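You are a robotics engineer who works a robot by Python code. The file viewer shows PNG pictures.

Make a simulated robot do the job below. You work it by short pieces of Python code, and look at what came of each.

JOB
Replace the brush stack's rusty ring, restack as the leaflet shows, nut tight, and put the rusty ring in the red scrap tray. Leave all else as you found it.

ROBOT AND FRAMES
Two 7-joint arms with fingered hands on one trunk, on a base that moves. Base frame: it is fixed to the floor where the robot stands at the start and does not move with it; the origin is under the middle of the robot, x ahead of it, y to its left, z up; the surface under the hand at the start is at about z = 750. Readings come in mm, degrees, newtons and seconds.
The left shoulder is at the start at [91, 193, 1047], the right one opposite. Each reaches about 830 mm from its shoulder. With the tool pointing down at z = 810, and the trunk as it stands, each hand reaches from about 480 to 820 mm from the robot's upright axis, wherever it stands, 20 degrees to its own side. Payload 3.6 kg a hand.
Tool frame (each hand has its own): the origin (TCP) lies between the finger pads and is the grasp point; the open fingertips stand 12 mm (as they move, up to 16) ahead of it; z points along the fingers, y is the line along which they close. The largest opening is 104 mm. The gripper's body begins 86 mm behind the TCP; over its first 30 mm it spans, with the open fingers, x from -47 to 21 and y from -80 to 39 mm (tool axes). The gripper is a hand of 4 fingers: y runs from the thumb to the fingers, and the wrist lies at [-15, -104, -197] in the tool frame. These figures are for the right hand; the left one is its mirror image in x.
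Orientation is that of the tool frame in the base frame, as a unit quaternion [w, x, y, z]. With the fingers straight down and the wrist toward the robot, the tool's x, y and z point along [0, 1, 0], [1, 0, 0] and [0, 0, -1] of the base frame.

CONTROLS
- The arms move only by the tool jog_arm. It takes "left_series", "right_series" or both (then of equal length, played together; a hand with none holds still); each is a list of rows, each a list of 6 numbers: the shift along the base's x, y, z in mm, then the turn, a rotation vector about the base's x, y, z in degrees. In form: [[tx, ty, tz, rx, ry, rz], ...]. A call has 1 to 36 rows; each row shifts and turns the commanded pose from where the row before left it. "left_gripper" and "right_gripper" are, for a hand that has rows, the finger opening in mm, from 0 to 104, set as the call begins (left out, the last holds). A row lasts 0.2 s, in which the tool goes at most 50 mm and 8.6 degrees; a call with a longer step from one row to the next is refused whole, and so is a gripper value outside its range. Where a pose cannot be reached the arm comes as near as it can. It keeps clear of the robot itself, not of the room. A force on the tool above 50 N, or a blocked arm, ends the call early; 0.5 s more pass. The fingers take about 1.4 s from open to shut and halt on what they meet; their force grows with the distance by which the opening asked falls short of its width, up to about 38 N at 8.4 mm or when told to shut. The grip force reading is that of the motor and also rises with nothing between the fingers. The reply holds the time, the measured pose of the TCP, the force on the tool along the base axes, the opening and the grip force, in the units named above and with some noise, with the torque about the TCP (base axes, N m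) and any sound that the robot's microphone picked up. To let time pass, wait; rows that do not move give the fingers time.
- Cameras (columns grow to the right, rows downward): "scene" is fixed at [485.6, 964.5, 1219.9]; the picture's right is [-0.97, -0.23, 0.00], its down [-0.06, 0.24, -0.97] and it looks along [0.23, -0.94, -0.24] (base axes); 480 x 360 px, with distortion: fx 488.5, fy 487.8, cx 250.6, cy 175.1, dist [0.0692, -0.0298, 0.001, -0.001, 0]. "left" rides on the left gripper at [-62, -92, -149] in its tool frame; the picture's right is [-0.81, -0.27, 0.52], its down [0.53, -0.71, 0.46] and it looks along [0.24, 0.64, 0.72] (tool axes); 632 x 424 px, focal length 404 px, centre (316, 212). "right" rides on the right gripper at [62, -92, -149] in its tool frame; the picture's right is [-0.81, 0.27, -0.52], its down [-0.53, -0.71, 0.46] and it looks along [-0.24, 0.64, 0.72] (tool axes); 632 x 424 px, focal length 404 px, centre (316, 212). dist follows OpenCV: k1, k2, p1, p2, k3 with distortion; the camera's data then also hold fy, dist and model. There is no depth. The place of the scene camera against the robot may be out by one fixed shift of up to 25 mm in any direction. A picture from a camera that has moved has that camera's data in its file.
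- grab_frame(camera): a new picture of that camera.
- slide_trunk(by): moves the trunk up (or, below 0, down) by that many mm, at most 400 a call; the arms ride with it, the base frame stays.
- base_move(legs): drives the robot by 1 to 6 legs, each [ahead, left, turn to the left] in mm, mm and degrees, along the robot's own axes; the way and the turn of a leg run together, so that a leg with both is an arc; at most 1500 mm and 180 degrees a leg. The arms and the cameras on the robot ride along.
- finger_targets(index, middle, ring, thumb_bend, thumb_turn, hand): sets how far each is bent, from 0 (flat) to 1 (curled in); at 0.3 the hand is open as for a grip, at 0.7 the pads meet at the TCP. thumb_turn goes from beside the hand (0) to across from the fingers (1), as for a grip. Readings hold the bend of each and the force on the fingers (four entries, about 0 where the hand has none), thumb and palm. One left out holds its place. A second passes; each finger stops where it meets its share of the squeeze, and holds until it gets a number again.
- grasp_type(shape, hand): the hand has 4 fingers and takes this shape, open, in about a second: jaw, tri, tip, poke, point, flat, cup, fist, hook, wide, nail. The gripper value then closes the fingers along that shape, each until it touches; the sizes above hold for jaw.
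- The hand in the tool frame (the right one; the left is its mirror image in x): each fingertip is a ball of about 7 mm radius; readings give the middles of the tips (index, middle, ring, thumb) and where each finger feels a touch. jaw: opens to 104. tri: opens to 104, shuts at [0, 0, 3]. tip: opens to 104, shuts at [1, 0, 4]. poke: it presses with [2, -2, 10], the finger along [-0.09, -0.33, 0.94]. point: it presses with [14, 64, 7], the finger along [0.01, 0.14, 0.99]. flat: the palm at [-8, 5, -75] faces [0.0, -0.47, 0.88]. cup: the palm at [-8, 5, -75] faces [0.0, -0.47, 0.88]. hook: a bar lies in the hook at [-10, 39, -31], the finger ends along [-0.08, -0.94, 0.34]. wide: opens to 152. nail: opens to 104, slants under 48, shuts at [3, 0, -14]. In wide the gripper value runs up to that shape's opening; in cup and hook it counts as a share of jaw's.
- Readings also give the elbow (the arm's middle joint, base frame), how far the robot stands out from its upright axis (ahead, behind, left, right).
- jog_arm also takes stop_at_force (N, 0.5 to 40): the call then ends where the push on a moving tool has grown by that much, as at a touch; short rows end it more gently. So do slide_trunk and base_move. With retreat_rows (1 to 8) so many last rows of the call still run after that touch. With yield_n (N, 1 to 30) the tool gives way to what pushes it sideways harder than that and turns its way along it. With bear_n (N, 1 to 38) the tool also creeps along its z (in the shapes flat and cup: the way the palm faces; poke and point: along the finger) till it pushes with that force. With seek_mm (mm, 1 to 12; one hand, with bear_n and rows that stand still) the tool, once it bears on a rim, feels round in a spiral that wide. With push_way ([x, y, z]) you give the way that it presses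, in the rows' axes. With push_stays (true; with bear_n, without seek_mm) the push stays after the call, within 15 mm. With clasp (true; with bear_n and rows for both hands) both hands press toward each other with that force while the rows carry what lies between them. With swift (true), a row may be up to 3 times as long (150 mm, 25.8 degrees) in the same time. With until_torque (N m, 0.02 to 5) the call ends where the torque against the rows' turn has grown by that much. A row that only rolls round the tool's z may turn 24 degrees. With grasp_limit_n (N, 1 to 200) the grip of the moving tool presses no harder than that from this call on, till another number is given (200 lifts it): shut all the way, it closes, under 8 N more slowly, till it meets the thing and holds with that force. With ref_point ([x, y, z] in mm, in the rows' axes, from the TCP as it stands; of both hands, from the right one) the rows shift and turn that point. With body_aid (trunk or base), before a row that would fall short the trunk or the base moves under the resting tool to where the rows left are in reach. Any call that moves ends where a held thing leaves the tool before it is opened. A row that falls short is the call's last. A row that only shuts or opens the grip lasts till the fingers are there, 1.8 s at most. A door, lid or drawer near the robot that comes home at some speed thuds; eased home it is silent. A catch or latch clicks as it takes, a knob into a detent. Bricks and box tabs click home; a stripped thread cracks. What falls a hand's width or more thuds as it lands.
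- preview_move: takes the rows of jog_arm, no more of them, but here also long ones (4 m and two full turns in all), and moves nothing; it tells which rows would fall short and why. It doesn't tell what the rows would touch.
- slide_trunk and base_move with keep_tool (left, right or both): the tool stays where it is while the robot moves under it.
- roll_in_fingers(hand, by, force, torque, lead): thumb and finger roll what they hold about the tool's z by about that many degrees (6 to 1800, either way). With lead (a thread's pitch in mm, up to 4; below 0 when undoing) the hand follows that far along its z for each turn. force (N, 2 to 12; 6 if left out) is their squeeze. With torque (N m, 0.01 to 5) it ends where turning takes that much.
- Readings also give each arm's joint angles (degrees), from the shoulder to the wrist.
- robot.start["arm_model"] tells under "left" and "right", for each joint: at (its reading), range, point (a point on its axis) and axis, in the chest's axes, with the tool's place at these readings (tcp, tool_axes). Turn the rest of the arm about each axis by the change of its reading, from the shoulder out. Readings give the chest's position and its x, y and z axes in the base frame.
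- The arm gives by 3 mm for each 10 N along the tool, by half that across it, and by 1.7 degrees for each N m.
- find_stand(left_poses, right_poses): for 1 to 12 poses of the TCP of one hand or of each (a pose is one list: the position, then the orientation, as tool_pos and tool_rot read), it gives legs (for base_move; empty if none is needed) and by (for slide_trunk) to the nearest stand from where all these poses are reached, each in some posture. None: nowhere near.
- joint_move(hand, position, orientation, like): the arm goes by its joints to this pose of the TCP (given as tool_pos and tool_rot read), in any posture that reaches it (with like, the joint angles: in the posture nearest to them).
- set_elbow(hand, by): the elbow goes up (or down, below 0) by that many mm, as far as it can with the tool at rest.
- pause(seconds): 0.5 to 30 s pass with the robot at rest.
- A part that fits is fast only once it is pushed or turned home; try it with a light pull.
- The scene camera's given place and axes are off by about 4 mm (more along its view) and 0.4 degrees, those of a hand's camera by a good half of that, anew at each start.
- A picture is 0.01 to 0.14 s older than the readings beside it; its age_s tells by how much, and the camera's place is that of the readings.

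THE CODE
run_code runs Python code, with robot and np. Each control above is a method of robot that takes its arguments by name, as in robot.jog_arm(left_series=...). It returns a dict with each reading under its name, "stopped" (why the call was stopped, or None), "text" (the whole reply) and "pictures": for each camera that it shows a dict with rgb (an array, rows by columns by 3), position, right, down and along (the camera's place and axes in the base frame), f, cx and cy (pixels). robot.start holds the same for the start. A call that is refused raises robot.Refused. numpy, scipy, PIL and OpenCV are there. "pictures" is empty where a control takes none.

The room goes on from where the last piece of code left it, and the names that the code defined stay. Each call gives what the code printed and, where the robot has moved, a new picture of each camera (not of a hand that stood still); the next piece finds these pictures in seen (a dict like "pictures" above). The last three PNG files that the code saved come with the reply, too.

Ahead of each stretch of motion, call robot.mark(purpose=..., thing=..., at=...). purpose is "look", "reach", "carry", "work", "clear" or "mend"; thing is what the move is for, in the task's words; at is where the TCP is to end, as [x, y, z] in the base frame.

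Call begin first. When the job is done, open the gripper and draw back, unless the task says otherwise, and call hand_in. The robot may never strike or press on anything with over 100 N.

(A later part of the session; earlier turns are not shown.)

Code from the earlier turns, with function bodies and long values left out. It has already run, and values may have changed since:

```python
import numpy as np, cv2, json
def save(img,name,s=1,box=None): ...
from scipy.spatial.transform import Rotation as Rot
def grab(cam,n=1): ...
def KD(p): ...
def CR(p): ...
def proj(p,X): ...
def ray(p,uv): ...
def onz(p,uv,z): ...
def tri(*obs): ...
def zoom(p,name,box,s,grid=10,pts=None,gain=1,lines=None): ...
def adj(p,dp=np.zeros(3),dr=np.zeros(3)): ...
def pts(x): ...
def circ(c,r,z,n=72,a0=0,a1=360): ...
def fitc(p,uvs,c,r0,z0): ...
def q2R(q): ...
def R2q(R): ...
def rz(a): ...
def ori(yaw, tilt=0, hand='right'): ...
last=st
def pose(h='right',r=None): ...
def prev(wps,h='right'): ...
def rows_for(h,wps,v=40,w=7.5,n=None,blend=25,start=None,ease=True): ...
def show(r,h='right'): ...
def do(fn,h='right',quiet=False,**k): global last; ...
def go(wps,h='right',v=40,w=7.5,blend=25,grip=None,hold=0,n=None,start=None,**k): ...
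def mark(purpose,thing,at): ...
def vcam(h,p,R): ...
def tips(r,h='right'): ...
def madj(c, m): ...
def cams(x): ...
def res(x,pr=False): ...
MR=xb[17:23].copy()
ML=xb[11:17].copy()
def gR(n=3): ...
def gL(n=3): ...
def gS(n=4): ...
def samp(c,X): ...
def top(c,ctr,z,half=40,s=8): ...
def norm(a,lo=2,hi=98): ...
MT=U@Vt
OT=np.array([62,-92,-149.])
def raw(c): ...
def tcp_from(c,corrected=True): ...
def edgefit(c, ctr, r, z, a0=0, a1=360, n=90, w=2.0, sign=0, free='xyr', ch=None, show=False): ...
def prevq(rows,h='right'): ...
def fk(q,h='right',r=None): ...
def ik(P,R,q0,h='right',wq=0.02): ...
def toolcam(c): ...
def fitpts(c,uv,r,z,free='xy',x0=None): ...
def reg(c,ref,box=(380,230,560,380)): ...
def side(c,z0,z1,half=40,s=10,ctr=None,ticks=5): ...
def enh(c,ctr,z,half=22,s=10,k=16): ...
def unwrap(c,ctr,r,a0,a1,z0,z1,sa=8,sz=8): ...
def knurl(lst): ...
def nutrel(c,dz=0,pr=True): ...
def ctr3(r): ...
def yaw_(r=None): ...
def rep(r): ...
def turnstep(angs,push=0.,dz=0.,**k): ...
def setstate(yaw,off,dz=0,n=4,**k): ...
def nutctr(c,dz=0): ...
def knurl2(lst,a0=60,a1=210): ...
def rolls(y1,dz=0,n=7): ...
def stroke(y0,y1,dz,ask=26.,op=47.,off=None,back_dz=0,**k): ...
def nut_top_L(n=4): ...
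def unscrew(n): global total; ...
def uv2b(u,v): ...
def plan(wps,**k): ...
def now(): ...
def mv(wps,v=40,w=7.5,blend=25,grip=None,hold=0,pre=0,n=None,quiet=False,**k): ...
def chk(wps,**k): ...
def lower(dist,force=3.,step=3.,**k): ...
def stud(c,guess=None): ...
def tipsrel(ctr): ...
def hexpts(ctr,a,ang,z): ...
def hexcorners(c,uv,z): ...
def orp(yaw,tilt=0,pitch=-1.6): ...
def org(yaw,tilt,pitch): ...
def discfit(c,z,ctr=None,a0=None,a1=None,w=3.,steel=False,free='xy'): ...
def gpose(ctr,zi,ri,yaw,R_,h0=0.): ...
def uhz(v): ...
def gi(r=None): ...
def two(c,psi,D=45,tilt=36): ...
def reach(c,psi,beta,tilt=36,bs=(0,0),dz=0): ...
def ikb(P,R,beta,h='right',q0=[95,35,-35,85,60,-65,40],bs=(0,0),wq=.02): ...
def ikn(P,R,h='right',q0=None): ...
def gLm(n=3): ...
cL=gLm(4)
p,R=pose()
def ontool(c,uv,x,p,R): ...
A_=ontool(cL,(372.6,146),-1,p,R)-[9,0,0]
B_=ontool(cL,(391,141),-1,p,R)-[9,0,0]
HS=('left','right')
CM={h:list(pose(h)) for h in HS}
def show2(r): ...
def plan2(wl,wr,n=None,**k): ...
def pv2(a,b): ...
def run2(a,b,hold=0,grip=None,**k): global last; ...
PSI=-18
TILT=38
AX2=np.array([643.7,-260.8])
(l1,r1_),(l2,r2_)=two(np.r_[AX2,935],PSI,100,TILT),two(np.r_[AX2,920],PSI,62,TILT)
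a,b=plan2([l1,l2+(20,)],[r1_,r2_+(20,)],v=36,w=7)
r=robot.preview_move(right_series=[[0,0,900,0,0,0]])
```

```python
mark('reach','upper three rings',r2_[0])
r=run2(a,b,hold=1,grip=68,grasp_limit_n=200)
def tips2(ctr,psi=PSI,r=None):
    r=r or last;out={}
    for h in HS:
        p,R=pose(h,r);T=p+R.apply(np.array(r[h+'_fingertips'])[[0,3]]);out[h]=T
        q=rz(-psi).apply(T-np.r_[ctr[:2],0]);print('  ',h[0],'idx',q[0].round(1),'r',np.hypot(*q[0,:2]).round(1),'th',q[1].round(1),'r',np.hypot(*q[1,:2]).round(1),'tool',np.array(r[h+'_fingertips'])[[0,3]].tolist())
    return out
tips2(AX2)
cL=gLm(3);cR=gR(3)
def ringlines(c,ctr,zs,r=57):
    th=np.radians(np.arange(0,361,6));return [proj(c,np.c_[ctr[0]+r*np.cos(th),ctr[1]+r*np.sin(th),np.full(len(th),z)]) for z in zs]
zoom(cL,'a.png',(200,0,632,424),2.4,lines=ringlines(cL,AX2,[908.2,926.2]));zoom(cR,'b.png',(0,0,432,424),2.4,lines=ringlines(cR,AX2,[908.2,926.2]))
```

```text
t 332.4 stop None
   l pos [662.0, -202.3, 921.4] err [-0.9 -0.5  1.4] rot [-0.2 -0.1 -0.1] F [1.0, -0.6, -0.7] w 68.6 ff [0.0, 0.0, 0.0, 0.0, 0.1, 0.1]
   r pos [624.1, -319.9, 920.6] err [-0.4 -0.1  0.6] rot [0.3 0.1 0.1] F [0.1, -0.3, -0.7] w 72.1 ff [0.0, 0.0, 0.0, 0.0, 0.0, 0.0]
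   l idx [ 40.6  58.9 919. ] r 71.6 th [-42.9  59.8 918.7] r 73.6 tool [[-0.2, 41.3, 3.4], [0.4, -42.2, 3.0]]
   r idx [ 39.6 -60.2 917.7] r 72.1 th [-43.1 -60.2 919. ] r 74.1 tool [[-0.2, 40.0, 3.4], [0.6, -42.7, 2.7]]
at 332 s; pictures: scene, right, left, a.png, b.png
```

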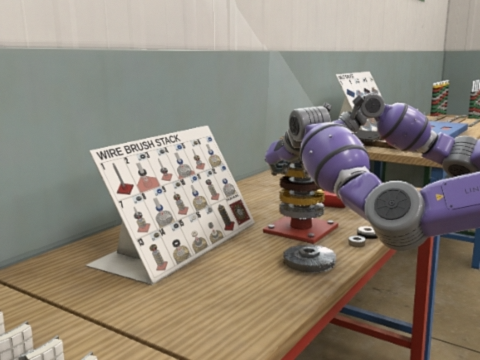

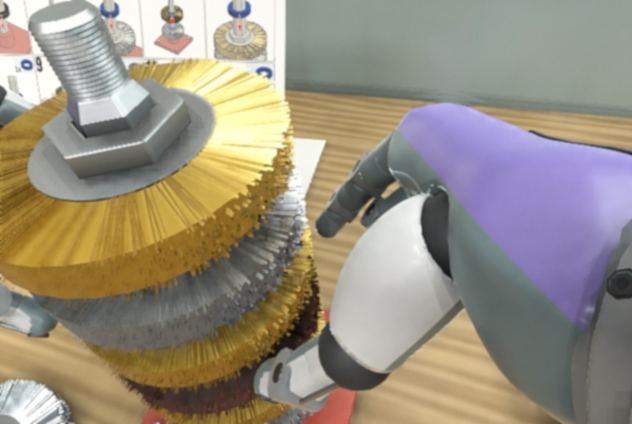

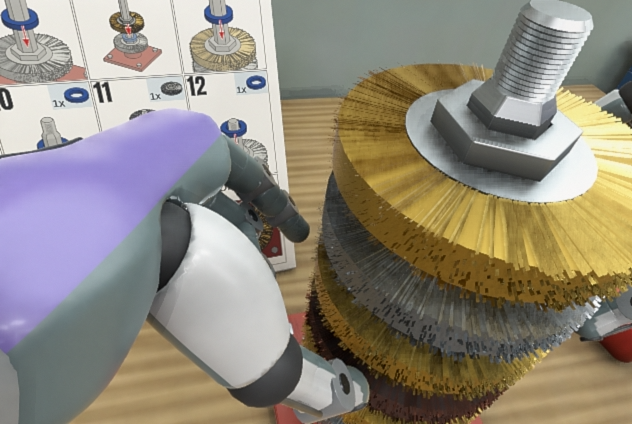

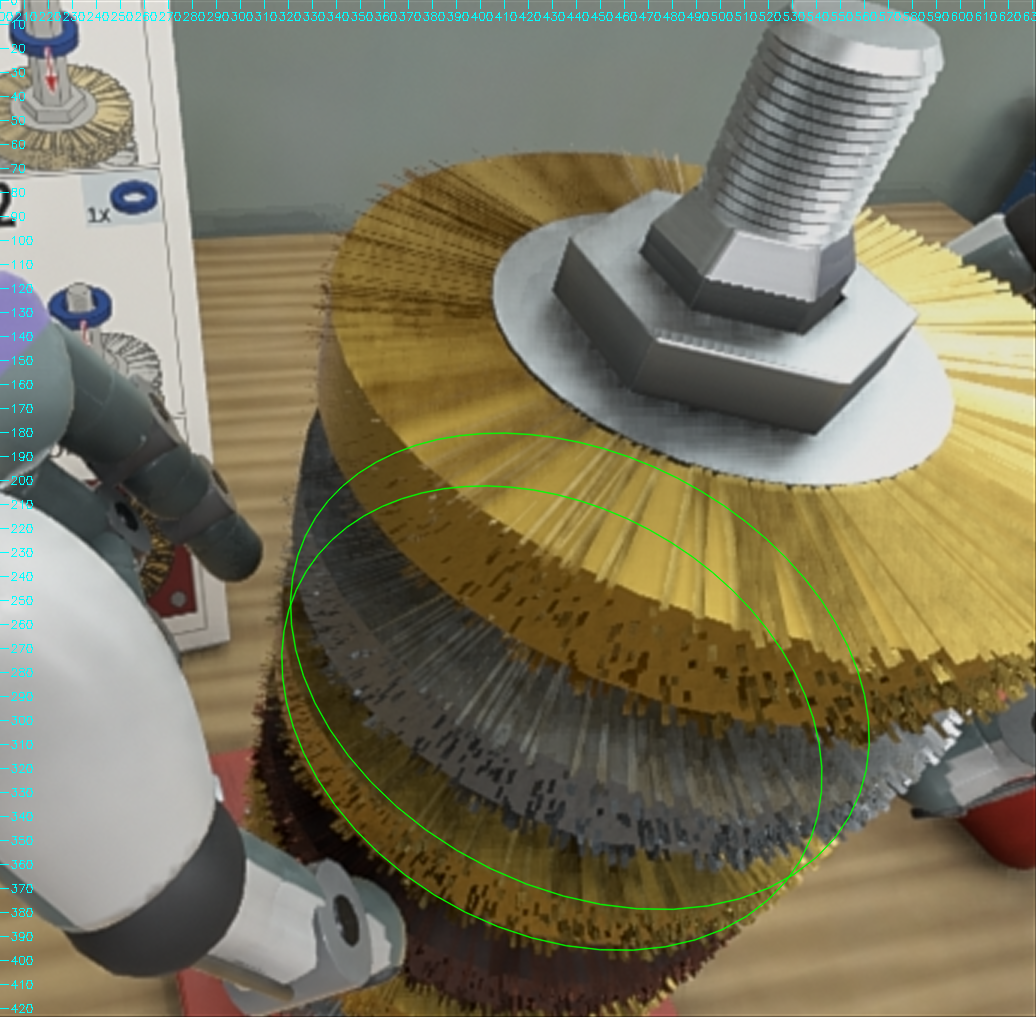

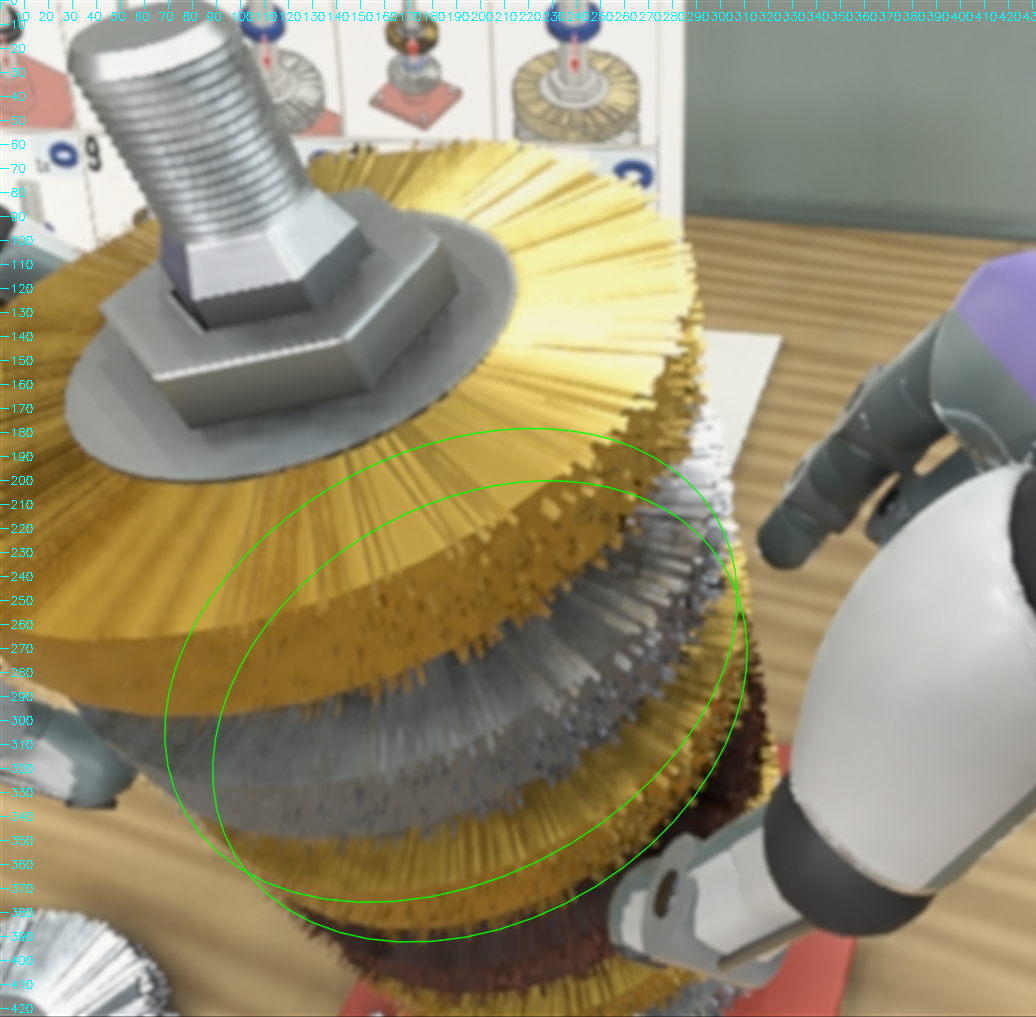

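```python
def rawc(c,h):
    return madj(c,-(MR if h=='right' else ML))
def campose(c,h):
    # TCP pose from the camera's data
    if h=='right': return tcp_from(c)
    c=rawc(c,h);S=np.diag([-1.,1,1]);MTl=np.diag([-1.,1,1])@MT@S
    R=Rot.from_matrix(CR(c).T@MTl);return c['position']-R.apply(S@OT),R
for h,c,(a0,a1) in (('left',cL,(20,230)),('right',cR,(100,310))):
    p,R=campose(c,h);print(h,p.round(1),pose(h)[0],np.degrees((R*pose(h)[1].inv()).as_rotvec()).round(2))
    for fr in ('xy','xyz'):
        e,uv=edgefit(c,AX2,32.8,998.7,a0=a0,a1=a1,w=3,free=fr,ch=[1,0,-1.],sign=1);print('  ',e.round(2),'rel',rz(-PSI).apply(e[:3]-p).round(1))
```

```text
left [ 661.8 -200.8  920.9] [ 662.  -202.3  921.4] [-0.04 -0.1   0.2 ]
   [ 644.04 -258.27  998.7    32.8     0.14] rel [  0.9 -60.1  77.8]
   [ 643.95 -258.04  998.96   32.8     0.13] rel [  0.7 -59.9  78.1]
right [ 625.3 -320.3  920.8] [ 624.1 -319.9  920.6] [-0.08  0.06 -0.02]
   [ 643.75 -260.77  998.7    32.8     0.13] rel [-0.9 62.3 77.9]
   [ 644.12 -260.52  998.32   32.8     0.12] rel [-0.6 62.6 77.5]
at 332 s; pictures: none, as the robot has not moved
```

```python
def Eu(psi=PSI): return rz(psi).apply([1,0,0])
def Ev(psi=PSI): return rz(psi).apply([0,1,0])
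def lin(d,w): 
    w=np.array(w,float);w/=w.sum();return [[float(v) for v in np.array(d)*s]+[0.,0.,0.] for s in w]
def ft(psi=PSI,r=None):
    r=r or last
    for h in HS:
        F=r.get(h+'_mean force') or r[h+'_force'];p,R=pose(h,r)
        print('  ',h[0],'F uvz',rz(-psi).apply(F).round(1),'T',rz(-psi).apply(r[h+'_ft_torque']).round(2),'defl',rz(-psi).apply(p-CM[h][0]).round(1),'touch',r.get(h+'_touch'))
a=lin(1.2*Eu()-9.7*Ev()+[0,0,-1.5],[1,1.2,.8])+lin(-8*Ev(),[1,1,1,.7]);b=lin(.6*Eu()+12.1*Ev()+[0,0,-1.5],[1,1.2,.8])+lin(8*Ev(),[1,1,1,.7])
mark('reach','upper three rings',np.r_[AX2,919]-48*Ev())
r=run2(a,b,hold=2);ft();tips2(AX2)
```

```text
t 334.7 stop None
   l pos [657.6, -217.2, 919.2] err [-0.9  1.8  0.7] rot [-0.1 -0.2  0. ] F [2.13, 4.59, 1.86] w 66.2 ff [7.7, 0.0, 0.0, 0.0, 7.4, 0.0]
   r pos [630.1, -305.7, 919.8] err [-1.2 -4.9  1.3] rot [ 0.1  0.1 -0.2] F [-2.61, -10.37, 3.13] w 58.7 ff [6.0, 0.0, 0.0, 0.0, 4.4, 0.0]
   l F uvz [0.6 5.  1.9] T [-0.   -0.02  0.  ] defl [-1.5  1.5  0.7] touch [[-0.7, 39.5, 5.0], None, None, [-0.2, -37.3, 4.9]]
   r F uvz [  0.7 -10.7   3.1] T [-0.08 -0.01 -0.12] defl [ 0.3 -5.   1.3] touch [[1.0, 38.7, 7.5], None, None, [-0.8, -33.9, 3.7]]
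   l idx [ 41.   43.3 915.1] r 59.6 th [-40.5  45.9 914.7] r 61.3 tool [[0.7, 41.2, 4.9], [2.8, -40.3, 3.3]]
   r idx [ 38.7 -46.3 916. ] r 60.4 th [-36.  -47.  914.8] r 59.2 tool [[-1.7, 37.8, 3.4], [-3.3, -36.9, 3.8]]
at 335 s; pictures: scene, right, left
```

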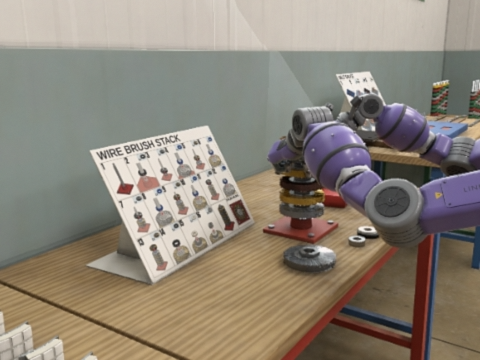

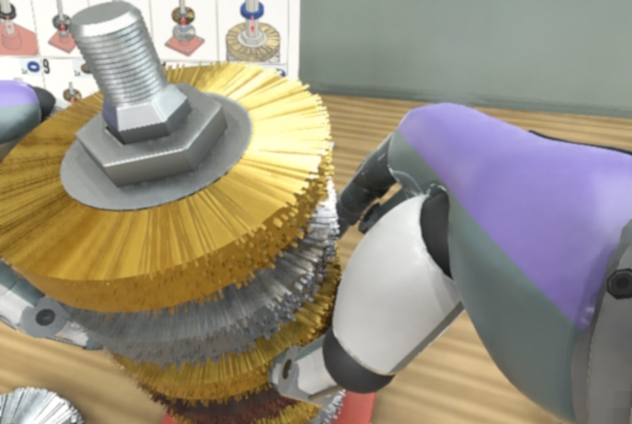

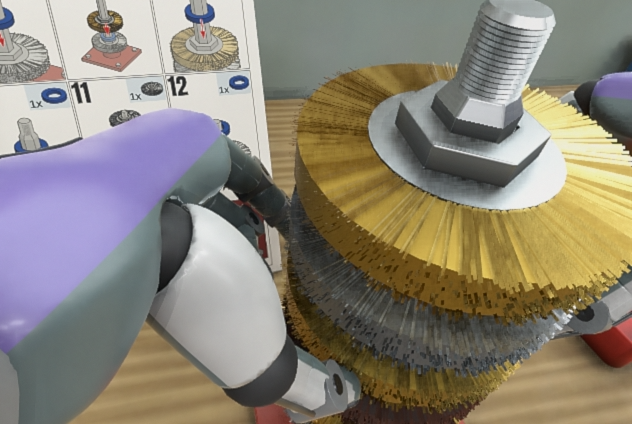

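```python
r=robot.pause(seconds=0.5);last=r;show2(r);ft();tips2(AX2)
for h in HS: print(h,r[h+'_bend'],r[h+'_gripper_force'],r[h+'_shape'])
def ringrel(z,w=3,show=True):
    out={}
    for h,(a0,a1) in (('left',(20,230)),('right',(100,310))):
        c=gLm(2) if h=='left' else gR(2);p,R=campose(c,h)
        e,uv=edgefit(c,RC[:2],32.8,z,a0=a0,a1=a1,w=w,free='xyz',ch=[1,0,-1.],sign=1);out[h]=(e,p,c)
        if show: print('  ',h[0],e.round(2),'rel',rz(-PSI).apply(e[:3]-p).round(1))
    return out
RC=AX2.copy();o=ringrel(998.7)
```

```text
t 335.2 stop None
   l pos [657.6, -217.3, 919.2] err [-0.9  1.7  0.7] rot [-0.1 -0.2 -0. ] F [2.7, 6.23, 1.02] w 66.6 ff [6.1, 0.1, 0.0, 0.0, 6.4, 0.0]
   r pos [630.4, -305.6, 920.5] err [-0.9 -4.8  2. ] rot [ 0.1  0.1 -0.2] F [-2.17, -8.35, 2.03] w 61.5 ff [5.5, 0.1, 0.1, 0.0, 4.0, 0.0]
   l F uvz [0.6 6.8 1. ] T [ 0.   -0.04 -0.01] defl [-1.4  1.4  0.7] touch [[-1.0, 39.4, 5.4], None, None, [0.1, -36.9, 5.2]]
   r F uvz [ 0.5 -8.6  2. ] T [-0.03 -0.02 -0.1 ] defl [ 0.6 -4.8  2. ] touch [[-0.6, 39.0, 7.6], None, None, [-1.2, -34.8, 6.1]]
   l idx [ 41.   43.2 915. ] r 59.5 th [-41.2  44.7 915.7] r 60.8 tool [[0.7, 41.2, 4.9], [1.3, -41.0, 3.2]]
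   r idx [ 40.3 -46.3 916.5] r 61.4 th [-36.4 -47.  916.3] r 59.5 tool [[-2.0, 39.1, 3.4], [-3.0, -37.6, 3.1]]
left [0.43, 0.98, 1.0, 0.44, 1.0] 5.8 tip
right [0.45, 0.95, 0.97, 0.46, 1.0] 0.8 tip
   l [ 644.76 -258.98  998.21   32.8     0.09] rel [ -0.5 -45.3  79.3]
   r [ 642.99 -260.69  997.52   32.8     0.13] rel [-1.3 47.1 78. ]
at 335 s; pictures: scene, right
```

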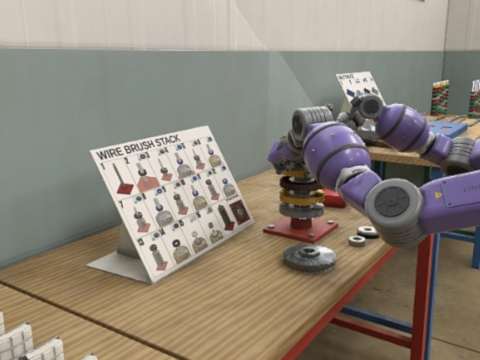

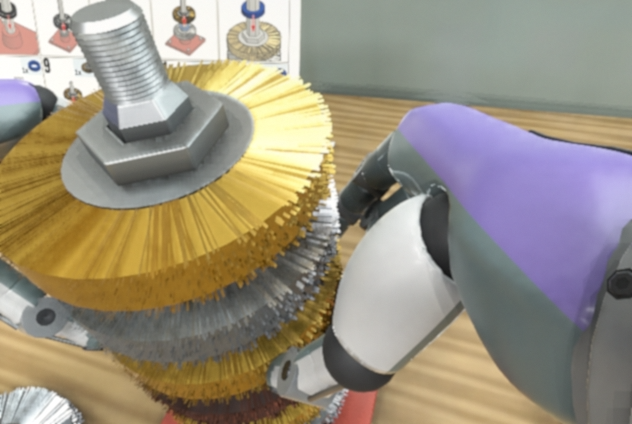

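```python
a=lin(-10.5*Ev()+[0,0,1],[1,1,1,.7]);b=lin(9.5*Ev()+[0,0,1],[1,1,1,.7])
r=run2(a,b,hold=4);ft();tips2(AX2)
for h in HS: print(h,r[h+'_bend'],r[h+'_gripper_force'],r[h+'_force'])
o=ringrel(998.7)
```

```text
t 337.3 stop None
   l pos [658.7, -221.5, 919.4] err [ 3.4  7.5 -0.1] rot [ 0.2 -0.2  0.4] F [4.7, 15.79, 2.02] w 69.3 ff [13.1, 0.0, 0.1, 0.0, 12.5, 0.1]
   r pos [632.8, -299.6, 920.0] err [-1.5 -7.8  0.5] rot [-0.2  0.4 -0.5] F [-4.39, -14.44, 1.08] w 65.0 ff [8.4, 0.0, 0.0, 0.0, 7.7, 0.0]
   l F uvz [-0.4 16.5  2. ] T [0.09 0.06 0.03] defl [ 0.9  8.2 -0.1] touch [[1.1, 39.3, 5.0], None, None, [3.5, -39.0, 3.9]]
   r F uvz [  0.3 -15.1   1.1] T [-0.05  0.    0.  ] defl [ 1.  -7.9  0.5] touch [[-1.0, 41.2, 6.6], None, None, [-4.0, -39.8, 3.8]]
   l idx [ 44.8  42.5 915.3] r 61.8 th [-40.4  46.7 913.8] r 61.7 tool [[2.7, 42.7, 3.2], [7.3, -42.5, 1.3]]
   r idx [ 42.5 -41.2 915.3] r 59.2 th [-40.7 -42.6 915.1] r 58.9 tool [[-3.2, 40.9, 3.2], [-5.3, -42.3, 2.4]]
left [0.42, 1.0, 1.0, 0.43, 1.0] 8.8 [6.2, 15.8, 2.0]
right [0.44, 0.94, 0.96, 0.44, 1.0] 1.2 [-3.0, -14.8, 2.3]
   l [ 644.53 -259.28  997.69   32.8     0.1 ] rel [ -1.4 -40.4  78.4]
   r [ 644.48 -260.67  998.83   32.8     0.14] rel [-2.9 41.4 77.6]
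at 337 s; pictures: scene, right, left
```

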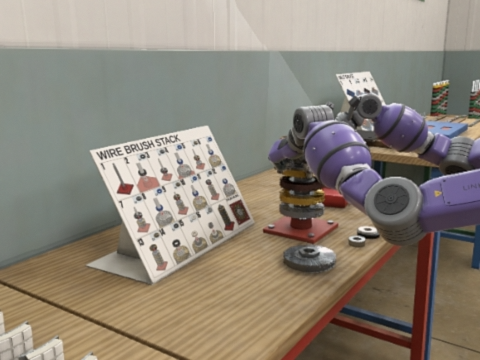

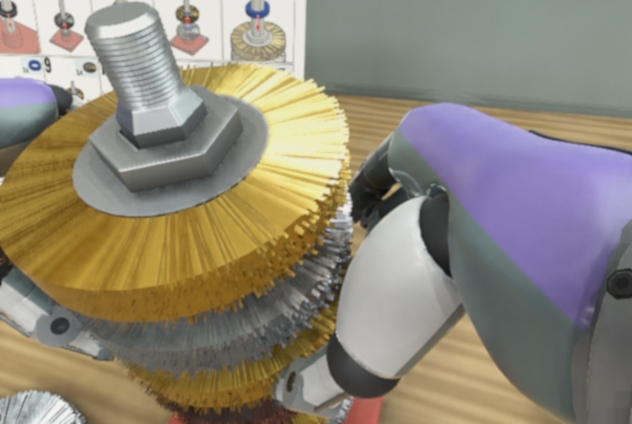

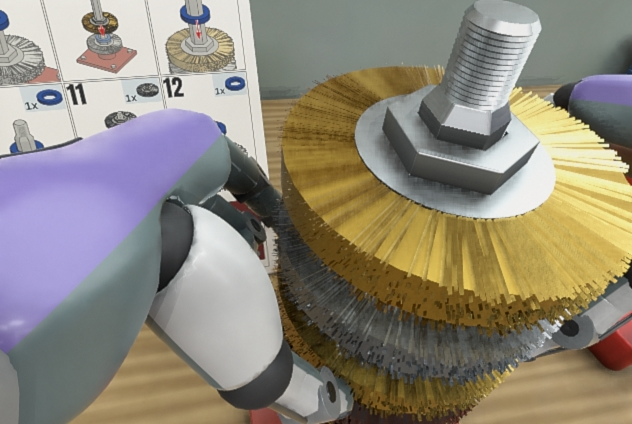

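```python
mark('carry','upper three rings',np.r_[AX2,930]-42*Ev())
up=[[0.]*6]*2+lin([0,0,12],[.7,1,1,1,.6])
r=run2(up,[list(w) for w in up],hold=3,right_gripper=63.);ft();tips2(AX2)
for h in HS: print(h,r[h+'_bend'],r[h+'_gripper_force'],r[h+'_force'])
o=ringrel(1005,w=4)
```

```text
t 339.8 stop None
   l pos [657.8, -224.9, 929.6] err [ 2.5  4.1 -1.9] rot [ 0.7 -0.   0.4] F [4.34, 12.38, -3.27] w 70.2 ff [8.3, 0.0, 0.0, 0.0, 7.6, 0.0]
   r pos [633.6, -299.1, 929.2] err [-0.7 -7.3 -2.3] rot [-0.2  0.7 -0.6] F [-3.22, -13.75, -5.08] w 67.4 ff [10.8, 0.0, 0.0, 0.0, 8.6, 0.0]
   l F uvz [ 0.3 13.1 -3.3] T [0.04 0.01 0.06] defl [ 1.1  4.7 -1.9] touch [[2.5, 42.7, 3.9], None, None, [5.8, -40.4, 5.4]]
   r F uvz [  1.2 -14.1  -5.1] T [-0.1   0.03 -0.15] defl [ 1.6 -7.1 -2.3] touch [[-0.8, 43.8, 8.6], None, None, [-6.0, -40.2, 4.8]]
   l idx [ 45.   39.  925.3] r 59.6 th [-40.1  42.9 923.7] r 58.8 tool [[2.7, 42.7, 3.2], [7.4, -42.4, 1.9]]
   r idx [ 43.9 -39.8 924. ] r 59.3 th [-38.  -44.5 922.2] r 58.5 tool [[-2.8, 41.7, 3.9], [-8.8, -40.1, 2.6]]
left [0.42, 0.97, 0.99, 0.43, 1.0] 4.9 [4.8, 12.3, -3.0]
right [0.43, 0.96, 0.98, 0.44, 1.0] 5.6 [-2.5, -14.1, -5.5]
   l [ 642.76 -256.91 1006.1    32.8     0.58] rel [ -3.4 -36.2  77.6]
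   r [ 645.01 -259.88  998.88   32.8     0.1 ] rel [-2.4 40.6 70.2]
at 340 s; pictures: scene, right, left
```

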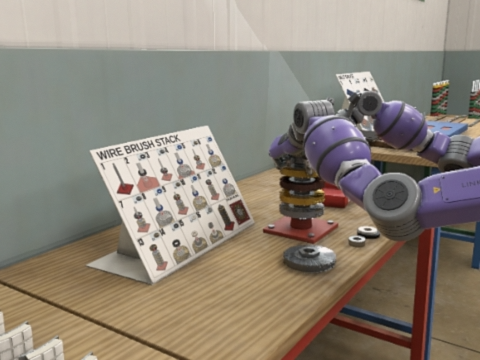

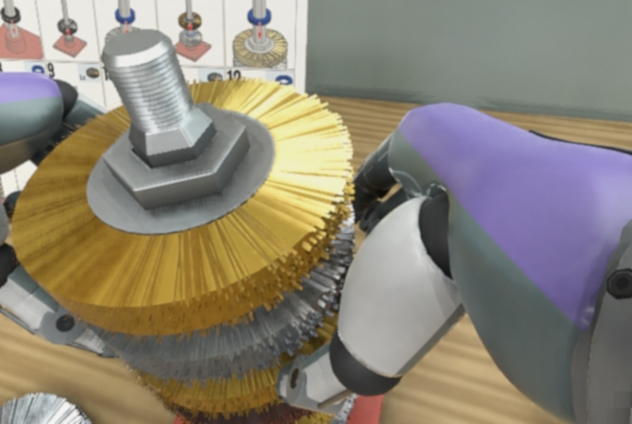

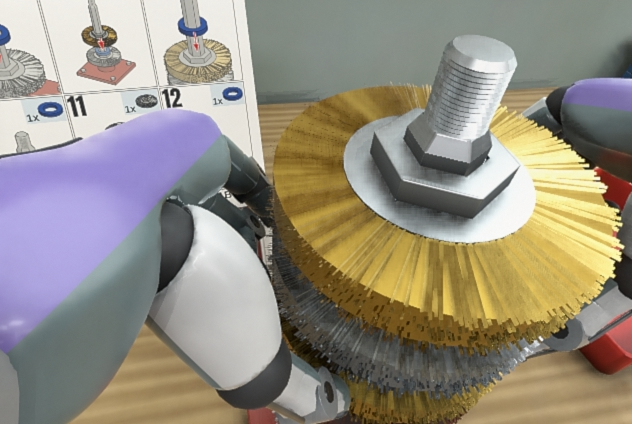

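```python
TILT=36
OFF={'left':np.array([1.2,2.0,0]),'right':np.array([.55,.4,0])}
def tw(c,D,psi=PSI,tilt=None,off=True):
    l,r_=two(c,psi,D,TILT if tilt is None else tilt)
    if off: l=(l[0]+rz(psi).apply(OFF['left']),l[1]);r_=(r_[0]+rz(psi).apply(OFF['right']),r_[1])
    return l,r_
def go2(ws,hold=0,grip=None,v=40,w=7,blend=25,n=None,check=True,pre=0,**k):
    # ws: list of (centre,D[,psi[,v[,blend]]])
    wl=[];wr=[]
    for q in ws:
        psi=q[2] if len(q)>2 else PSI;l,r_=tw(q[0],q[1],psi);ex=tuple(q[3:]);wl.append(l+ex);wr.append(r_+ex)
    a,b=plan2(wl,wr,v=v,w=w,blend=blend,n=n)
    if check and not pv2(a,b): print('NOT RUN');return None
    z=[[0.]*6]*pre
    return run2(z+a,z+b,hold=hold,grip=grip,**k)
mark('mend','tips under the ring edge',np.r_[AX2,907]-45*Ev())
r=go2([(np.r_[AX2,928],58,PSI,12,6),(np.r_[AX2,906.6],60,PSI,12,5),(np.r_[AX2,906.6],55,PSI,8)],grip=56,hold=1)
ft();tips2(AX2);o=ringrel(998.7)
```

```text
7 ['every row is in reach']
t 341.9 stop None
   l pos [662.1, -207.3, 907.7] err [-0.4 -0.3  1.1] rot [-0.1  0.  -0.1] F [-0.6, 0.1, -0.2] w 48.3 ff [0.3, 0.0, 0.0, 0.0, 0.1, 0.0]
   r pos [627.9, -313.3, 906.8] err [ 0.5 -0.4  0.2] rot [0.5 0.3 0.2] F [0.1, -2.4, -0.8] w 48.9 ff [0.1, 0.0, 0.0, 0.0, 2.0, 0.0]
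   l F uvz [-0.6 -0.1 -0.2] T [-0.01 -0.    0.02] defl [-0.2 -0.4  1.1] touch None
   r F uvz [ 0.8 -2.3 -0.8] T [ 0.04 -0.02  0.01] defl [ 0.6 -0.2  0.2] touch [None, None, None, [5.9, -31.8, 2.9]]
   l idx [ 31.5  54.4 904.2] r 62.8 th [-30.4  55.1 905. ] r 62.9 tool [[0.4, 30.5, 4.1], [0.3, -31.4, 3.1]]
   r idx [ 33.6 -53.  903.3] r 62.8 th [-29.5 -54.  903.9] r 61.5 tool [[-0.6, 32.4, 3.6], [-1.1, -30.7, 3.1]]
   l [ 644.62 -258.36  997.94   32.8     0.14] rel [ -0.1 -55.3  91.4]
   r [ 644.72 -260.49  997.63   32.8     0.12] rel [-0.9 55.1 91.8]
at 342 s; pictures: scene, right, left
```

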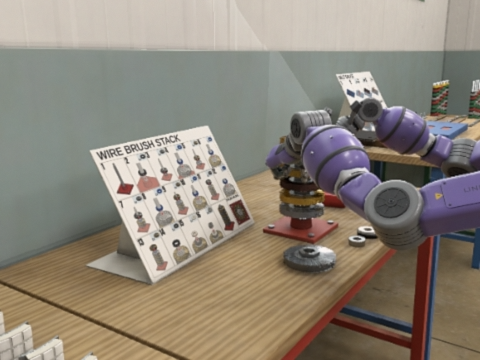

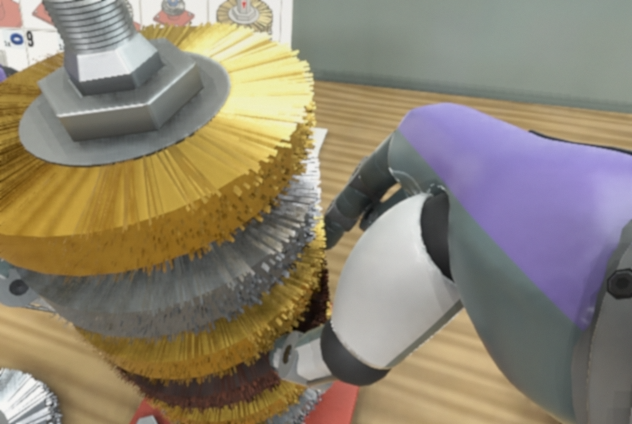

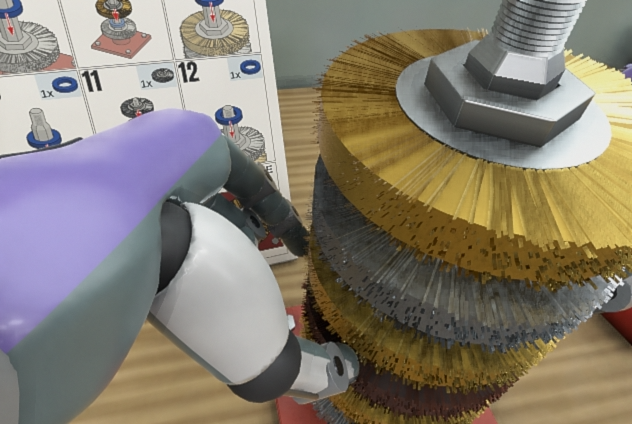

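```python
mark('reach','upper three rings',np.r_[AX2,906]-45*Ev())
r=go2([(np.r_[AX2,907.],38.5,PSI,4)],hold=3,check=False)
ft();tips2(AX2);o=ringrel(998.7)
for h in HS: print(h,r[h+'_bend'],r[h+'_gripper_force'],r[h+'_force'])
```

```text
t 342.8 stop stopped in row 2 (left hand): the held thing left the tool; the commanded pose is now the measured one
   l pos [662.0, -207.0, 907.5] err [ 4.6 15.7  0.5] rot [-0.1  0.  -0.1] F [-0.5, -0.2, -0.4] w 55.2 ff [0.0, 0.0, 0.1, 0.1, 0.0, 0.0]
   r pos [628.2, -312.8, 907.3] err [ -4.2 -15.6   0.3] rot [0.5 0.3 0.2] F [0.9, -0.8, -0.5] w 51.5 ff [0.0, 0.0, 0.0, 0.1, 0.8, 0.0]
    stopped in row 2 (left hand): the held thing left the tool; the commanded pose is now the measured one
   l F uvz [-0.4 -0.3 -0.4] T [-0.    0.01  0.  ] defl [-0.4 16.3  0.5] touch None
   r F uvz [ 1.1 -0.5 -0.5] T [0.   0.   0.01] defl [  0.8 -16.1   0.3] touch [None, None, None, [5.8, -34.3, 3.3]]
   l idx [ 35.4  54.2 904.3] r 64.7 th [-33.5  55.2 905.3] r 64.6 tool [[-0.2, 34.6, 4.1], [-0.1, -34.3, 2.8]]
   r idx [ 35.5 -51.  903. ] r 62.1 th [-31.4 -53.2 903.9] r 61.8 tool [[0.1, 34.2, 5.1], [-1.2, -32.7, 3.6]]
   l [ 644.77 -258.41  997.94   32.8     0.18] rel [  0.2 -55.7  91.5]
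   r [ 644.89 -260.55  997.57   32.8     0.13] rel [-0.8 54.5 91.1]
left [0.48, 0.93, 0.95, 0.5, 1.0] 0.1 [-0.5, -0.2, -0.4]
right [0.49, 0.94, 0.96, 0.5, 1.0] 0.4 [0.9, -0.8, -0.5]
at 343 s; pictures: scene, left
```

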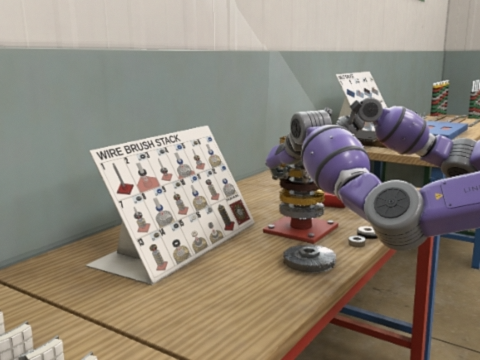

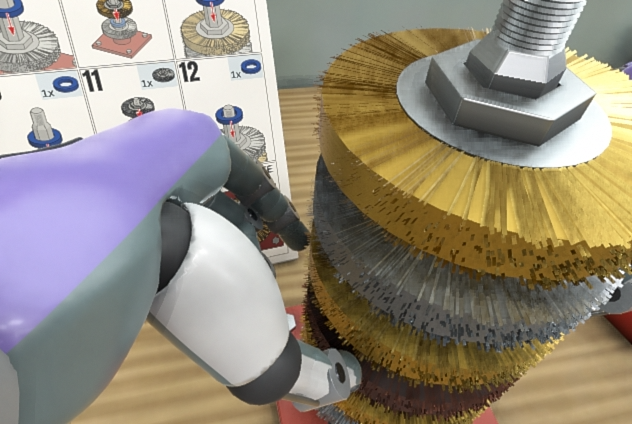

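```python
CM={h:list(pose(h)) for h in HS}
_run2=run2
def run2(a,b,hold=0,grip=None,**k):
    r=_run2(a,b,hold=hold,grip=grip,**k)
    if r['stopped']:
        for h in HS: CM[h]=list(pose(h,r))
    return r
W5=[1,1.2,1.2,1,.7,.4]
r=run2(lin(-16.8*Ev()+[0,0,.3],W5),lin(16*Ev()+[0,0,1.],W5),hold=4)
ft();tips2(AX2);o=ringrel(998.7)
for h in HS: print(h,r[h+'_bend'],r[h+'_gripper_force'],r[h+'_force'])
```

```text
t 345.1 stop None
   l pos [658.6, -216.6, 905.9] err [ 1.8  6.4 -1.9] rot [0.4 0.2 0.7] F [-3.32, 15.65, -2.48] w 55.0 ff [13.6, 0.0, 0.1, 0.0, 5.4, 0.0]
   r pos [632.7, -303.5, 906.5] err [-0.4 -5.9 -1.8] rot [-0.3  0.3 -0.2] F [0.65, -13.68, -2.42] w 51.3 ff [5.5, 0.0, 0.0, 0.1, 10.3, 0.0]
   l F uvz [-8.  13.9 -2.5] T [-0.06 -0.1   0.26] defl [-0.3  6.6 -1.9] touch [[-2.4, 37.9, -2.0], None, None, [-3.2, -35.2, -0.4]]
   r F uvz [  4.8 -12.8  -2.4] T [0.02 0.11 0.09] defl [ 1.4 -5.8 -1.8] touch [[1.6, 35.5, -1.0], None, None, [-2.6, -34.2, -2.4]]
   l idx [ 33.8  44.1 902.4] r 55.6 th [-35.6  45.5 902.7] r 57.7 tool [[-0.4, 33.3, 4.4], [1.3, -36.1, 3.2]]
   r idx [ 38.1 -42.5 901.7] r 57.0 th [-27.7 -47.6 901.2] r 55.1 tool [[-1.4, 35.4, 4.5], [-6.2, -30.4, 2.4]]
   l [ 645.15 -259.51  997.55   32.8     0.12] rel [  0.8 -45.3  93.1]
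   r [ 644.23 -259.28  997.56   32.8     0.14] rel [-1.8 44.8 91.2]
left [0.49, 0.93, 0.95, 0.48, 1.0] 0.0 [-4.4, 16.6, -3.1]
right [0.48, 0.94, 0.96, 0.52, 1.0] 1.0 [0.9, -13.9, -2.0]
at 345 s; pictures: scene, right, left
```

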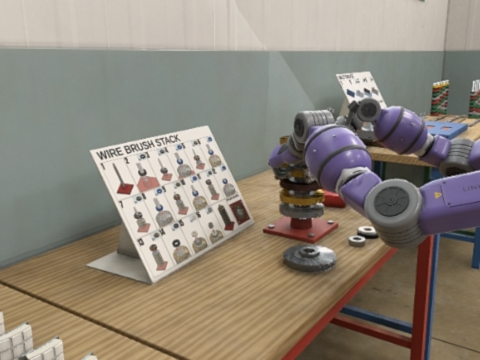

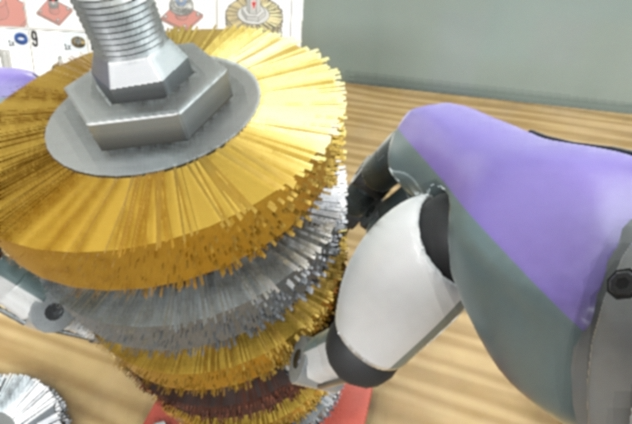

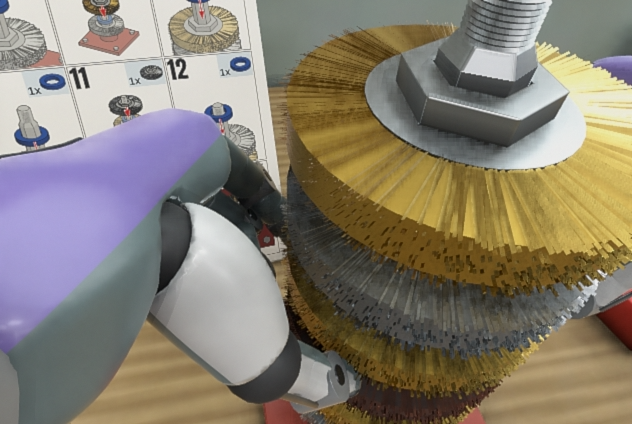

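```python
def contacts(r=None,ctr=None,psi=PSI):
    r=r or last;ctr=AX2 if ctr is None else ctr;Ft=np.zeros(3);Tt=np.zeros(3)
    for h in HS:
        p,R=pose(h,r);F=np.array(r.get(h+'_mean force') or r[h+'_force']);c3=np.r_[ctr[:2],p[2]]
        Ft+=F;Tt+=np.array(r[h+'_ft_torque'])+np.cross((p-c3)/1000,F)
        for i,t in enumerate(r.get(h+'_touch') or []):
            if t is None or isinstance(t,str): continue
            X=p+R.apply(t);d=X[:2]-ctr[:2];print('   ',h[0],i,'az %.0f r %.1f z %.1f'%(np.degrees(np.arctan2(d[1],d[0])),np.hypot(*d),X[2]),end=';')
    print('\n   net F',rz(-psi).apply(Ft).round(1),'net T',rz(-psi).apply(Tt).round(2));return Ft,Tt
contacts()
r=robot.pause(seconds=1.);last=r;show2(r);ft();tips2(AX2);contacts()
cL=gLm(4);cR=gR(4)
zoom(cL,'a.png',(220,150,420,424),4,gain=1.4);zoom(cR,'b.png',(210,150,410,424),4,gain=1.4)
```

```text
l 0 az 32 r 60.1 z 908.7;    l 3 az 110 r 56.0 z 908.3;    r 0 az -67 r 57.7 z 907.9;    r 3 az -141 r 57.0 z 907.3;
   net F [-3.1  1.  -4.9] net T [-0.05  0.01  0.91]
t 346.1 stop None
   l pos [657.0, -216.3, 904.2] err [ 0.2  6.7 -3.6] rot [0.4 0.  0.8] F [-5.95, 17.55, -3.91] w 53.8 ff [15.8, 0.1, 0.1, 0.0, 6.7, 0.1]
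   r pos [632.6, -303.5, 906.5] err [-0.5 -5.9 -1.8] rot [-0.3  0.3 -0.2] F [1.09, -13.93, -2.57] w 51.0 ff [5.5, 0.0, 0.1, 0.1, 10.4, 0.1]
   l F uvz [-11.1  14.9  -3.9] T [-0.03 -0.19  0.23] defl [-1.9  6.4 -3.6] touch [[-3.0, 38.9, -2.7], None, None, [-4.3, -34.7, -1.4]]
   r F uvz [  5.3 -12.9  -2.6] T [0.02 0.13 0.17] defl [ 1.3 -5.8 -1.8] touch [[1.1, 35.5, -0.6], None, None, [-1.2, -34.5, -1.8]]
   l idx [ 33.2  44.5 901.5] r 55.5 th [-36.9  44.9 901.4] r 58.1 tool [[-0.3, 34.3, 3.5], [0.8, -35.8, 3.0]]
   r idx [ 38.  -42.5 901.7] r 57.0 th [-27.8 -47.7 901.2] r 55.2 tool [[-1.4, 35.4, 4.5], [-6.2, -30.4, 2.4]]
    l 0 az 33 r 59.5 z 908.1;    l 3 az 111 r 56.2 z 907.9;    r 0 az -67 r 57.8 z 907.2;    r 3 az -143 r 56.0 z 907.6;
   net F [-5.7  1.9 -6.5] net T [-0.08 -0.05  1.1 ]
at 346 s; pictures: scene, a.png, b.png
```

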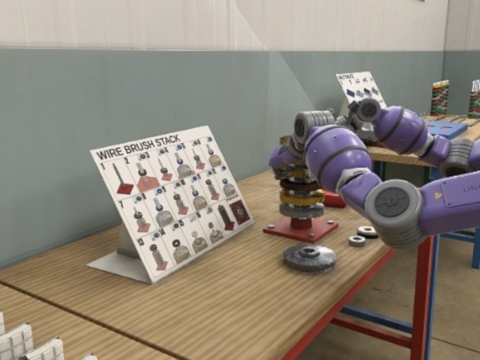

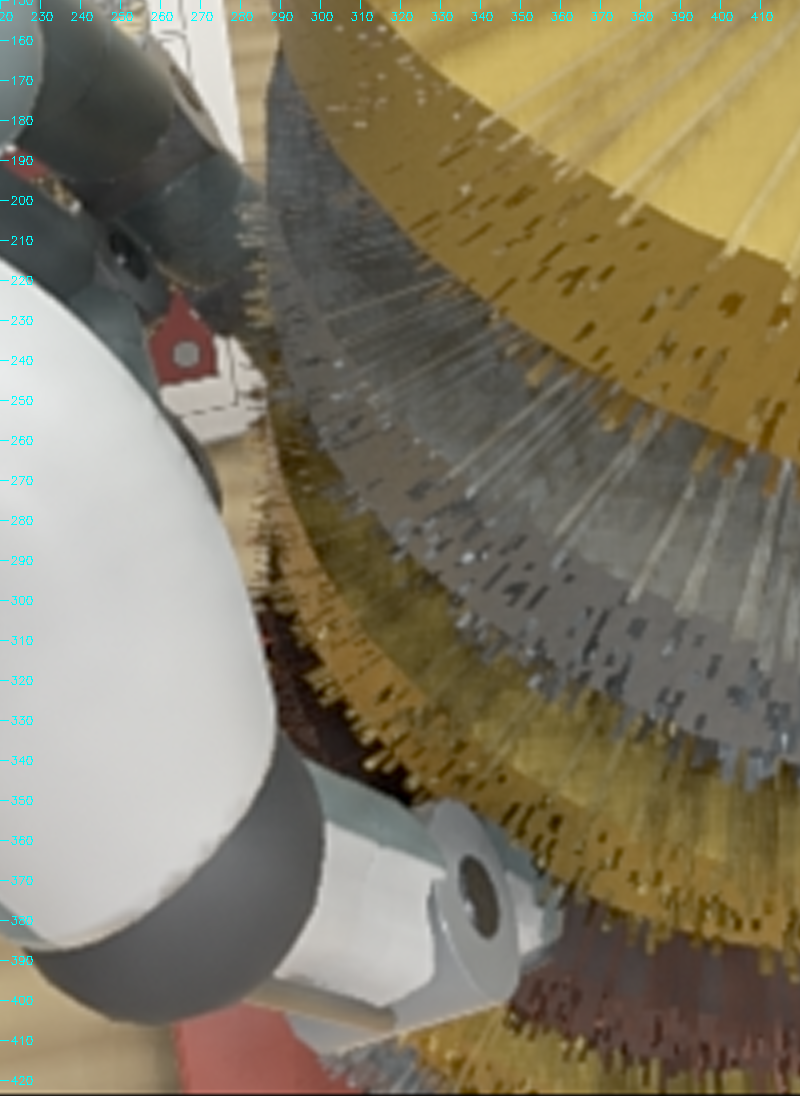

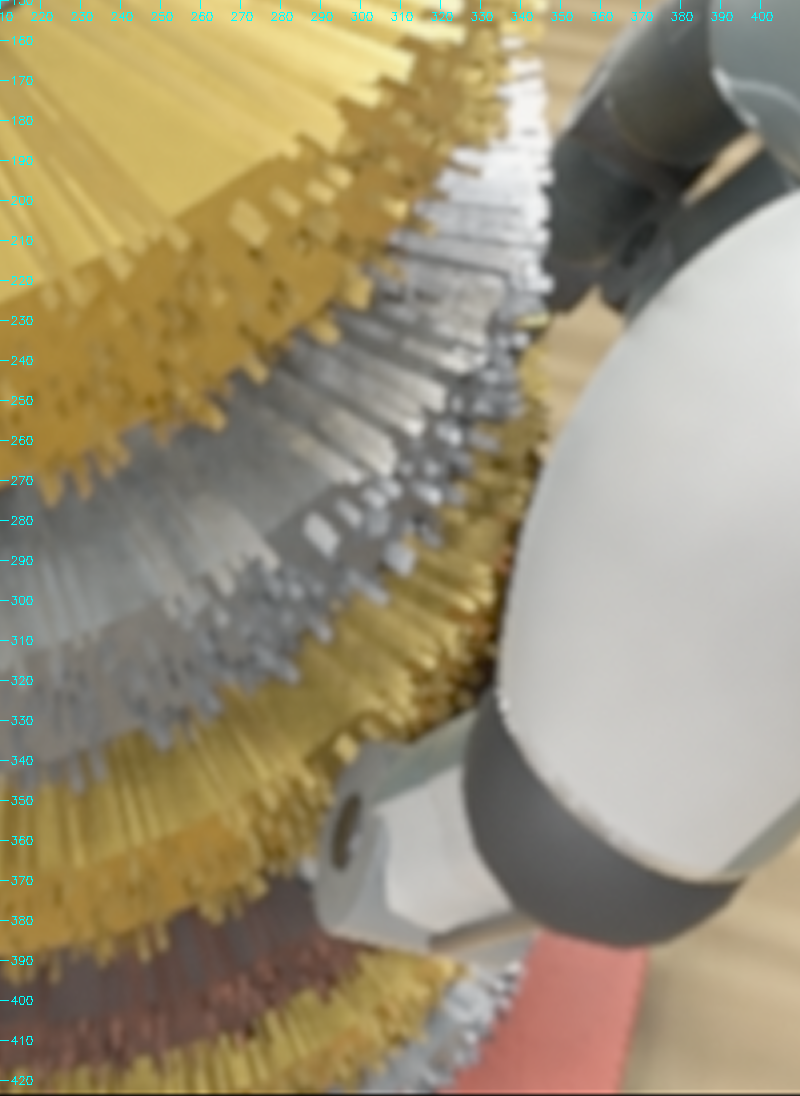

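```python
z=[[0.]*6]*2
r=run2(z,z,hold=5,left_gripper=51.,right_gripper=49.);ft();tips2(AX2);contacts()
for h in HS: print(h,r[h+'_bend'],r[h+'_gripper_force'],rz(-PSI).apply(r[h+'_force']).round(1))
```

```text
t 348.2 stop None
   l pos [658.4, -217.5, 903.9] err [ 1.6  5.5 -3.9] rot [0.6 0.3 0.8] F [-0.47, 12.9, -0.23] w 44.9 ff [12.8, 0.0, 0.2, 0.0, 1.8, 0.1]
   r pos [633.6, -302.2, 904.8] err [ 0.5 -4.6 -3.5] rot [-0.1  0.3 -0.2] F [-0.45, -12.01, -4.46] w 46.1 ff [4.7, 0.0, 0.0, 0.0, 9.3, 0.0]
   l F uvz [-4.4 12.1 -0.2] T [-0.06  0.03  0.28] defl [-0.2  5.7 -3.9] touch [[-2.6, 34.7, -4.2], None, None, [-0.5, -33.2, -4.1]]
   r F uvz [  3.3 -11.6  -4.5] T [0.08 0.02 0.11] defl [ 1.9 -4.3 -3.5] touch [[0.2, 34.9, -4.8], None, None, [-3.3, -34.6, -3.6]]
   l idx [ 28.1  45.  900.3] r 53.0 th [-31.6  45.9 900.3] r 55.8 tool [[1.1, 27.5, 3.4], [2.7, -32.2, 2.8]]
   r idx [ 35.2 -41.1 899.7] r 54.1 th [-25.7 -47.1 899.3] r 53.6 tool [[-1.7, 32.1, 4.6], [-7.1, -28.8, 2.0]]
    l 0 az 35 r 58.4 z 908.5;    l 3 az 107 r 57.5 z 907.8;    r 0 az -68 r 59.1 z 908.4;    r 3 az -142 r 56.8 z 906.1;
   net F [-1.1  0.6 -4.7] net T [0.2  0.06 0.7 ]
left [0.54, 0.95, 0.96, 0.52, 1.0] 1.0 [-4.4 12.   0. ]
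right [0.5, 0.94, 0.96, 0.52, 1.0] 1.1 [  4.5 -11.4  -4.7]
at 348 s; pictures: scene, right, left
```

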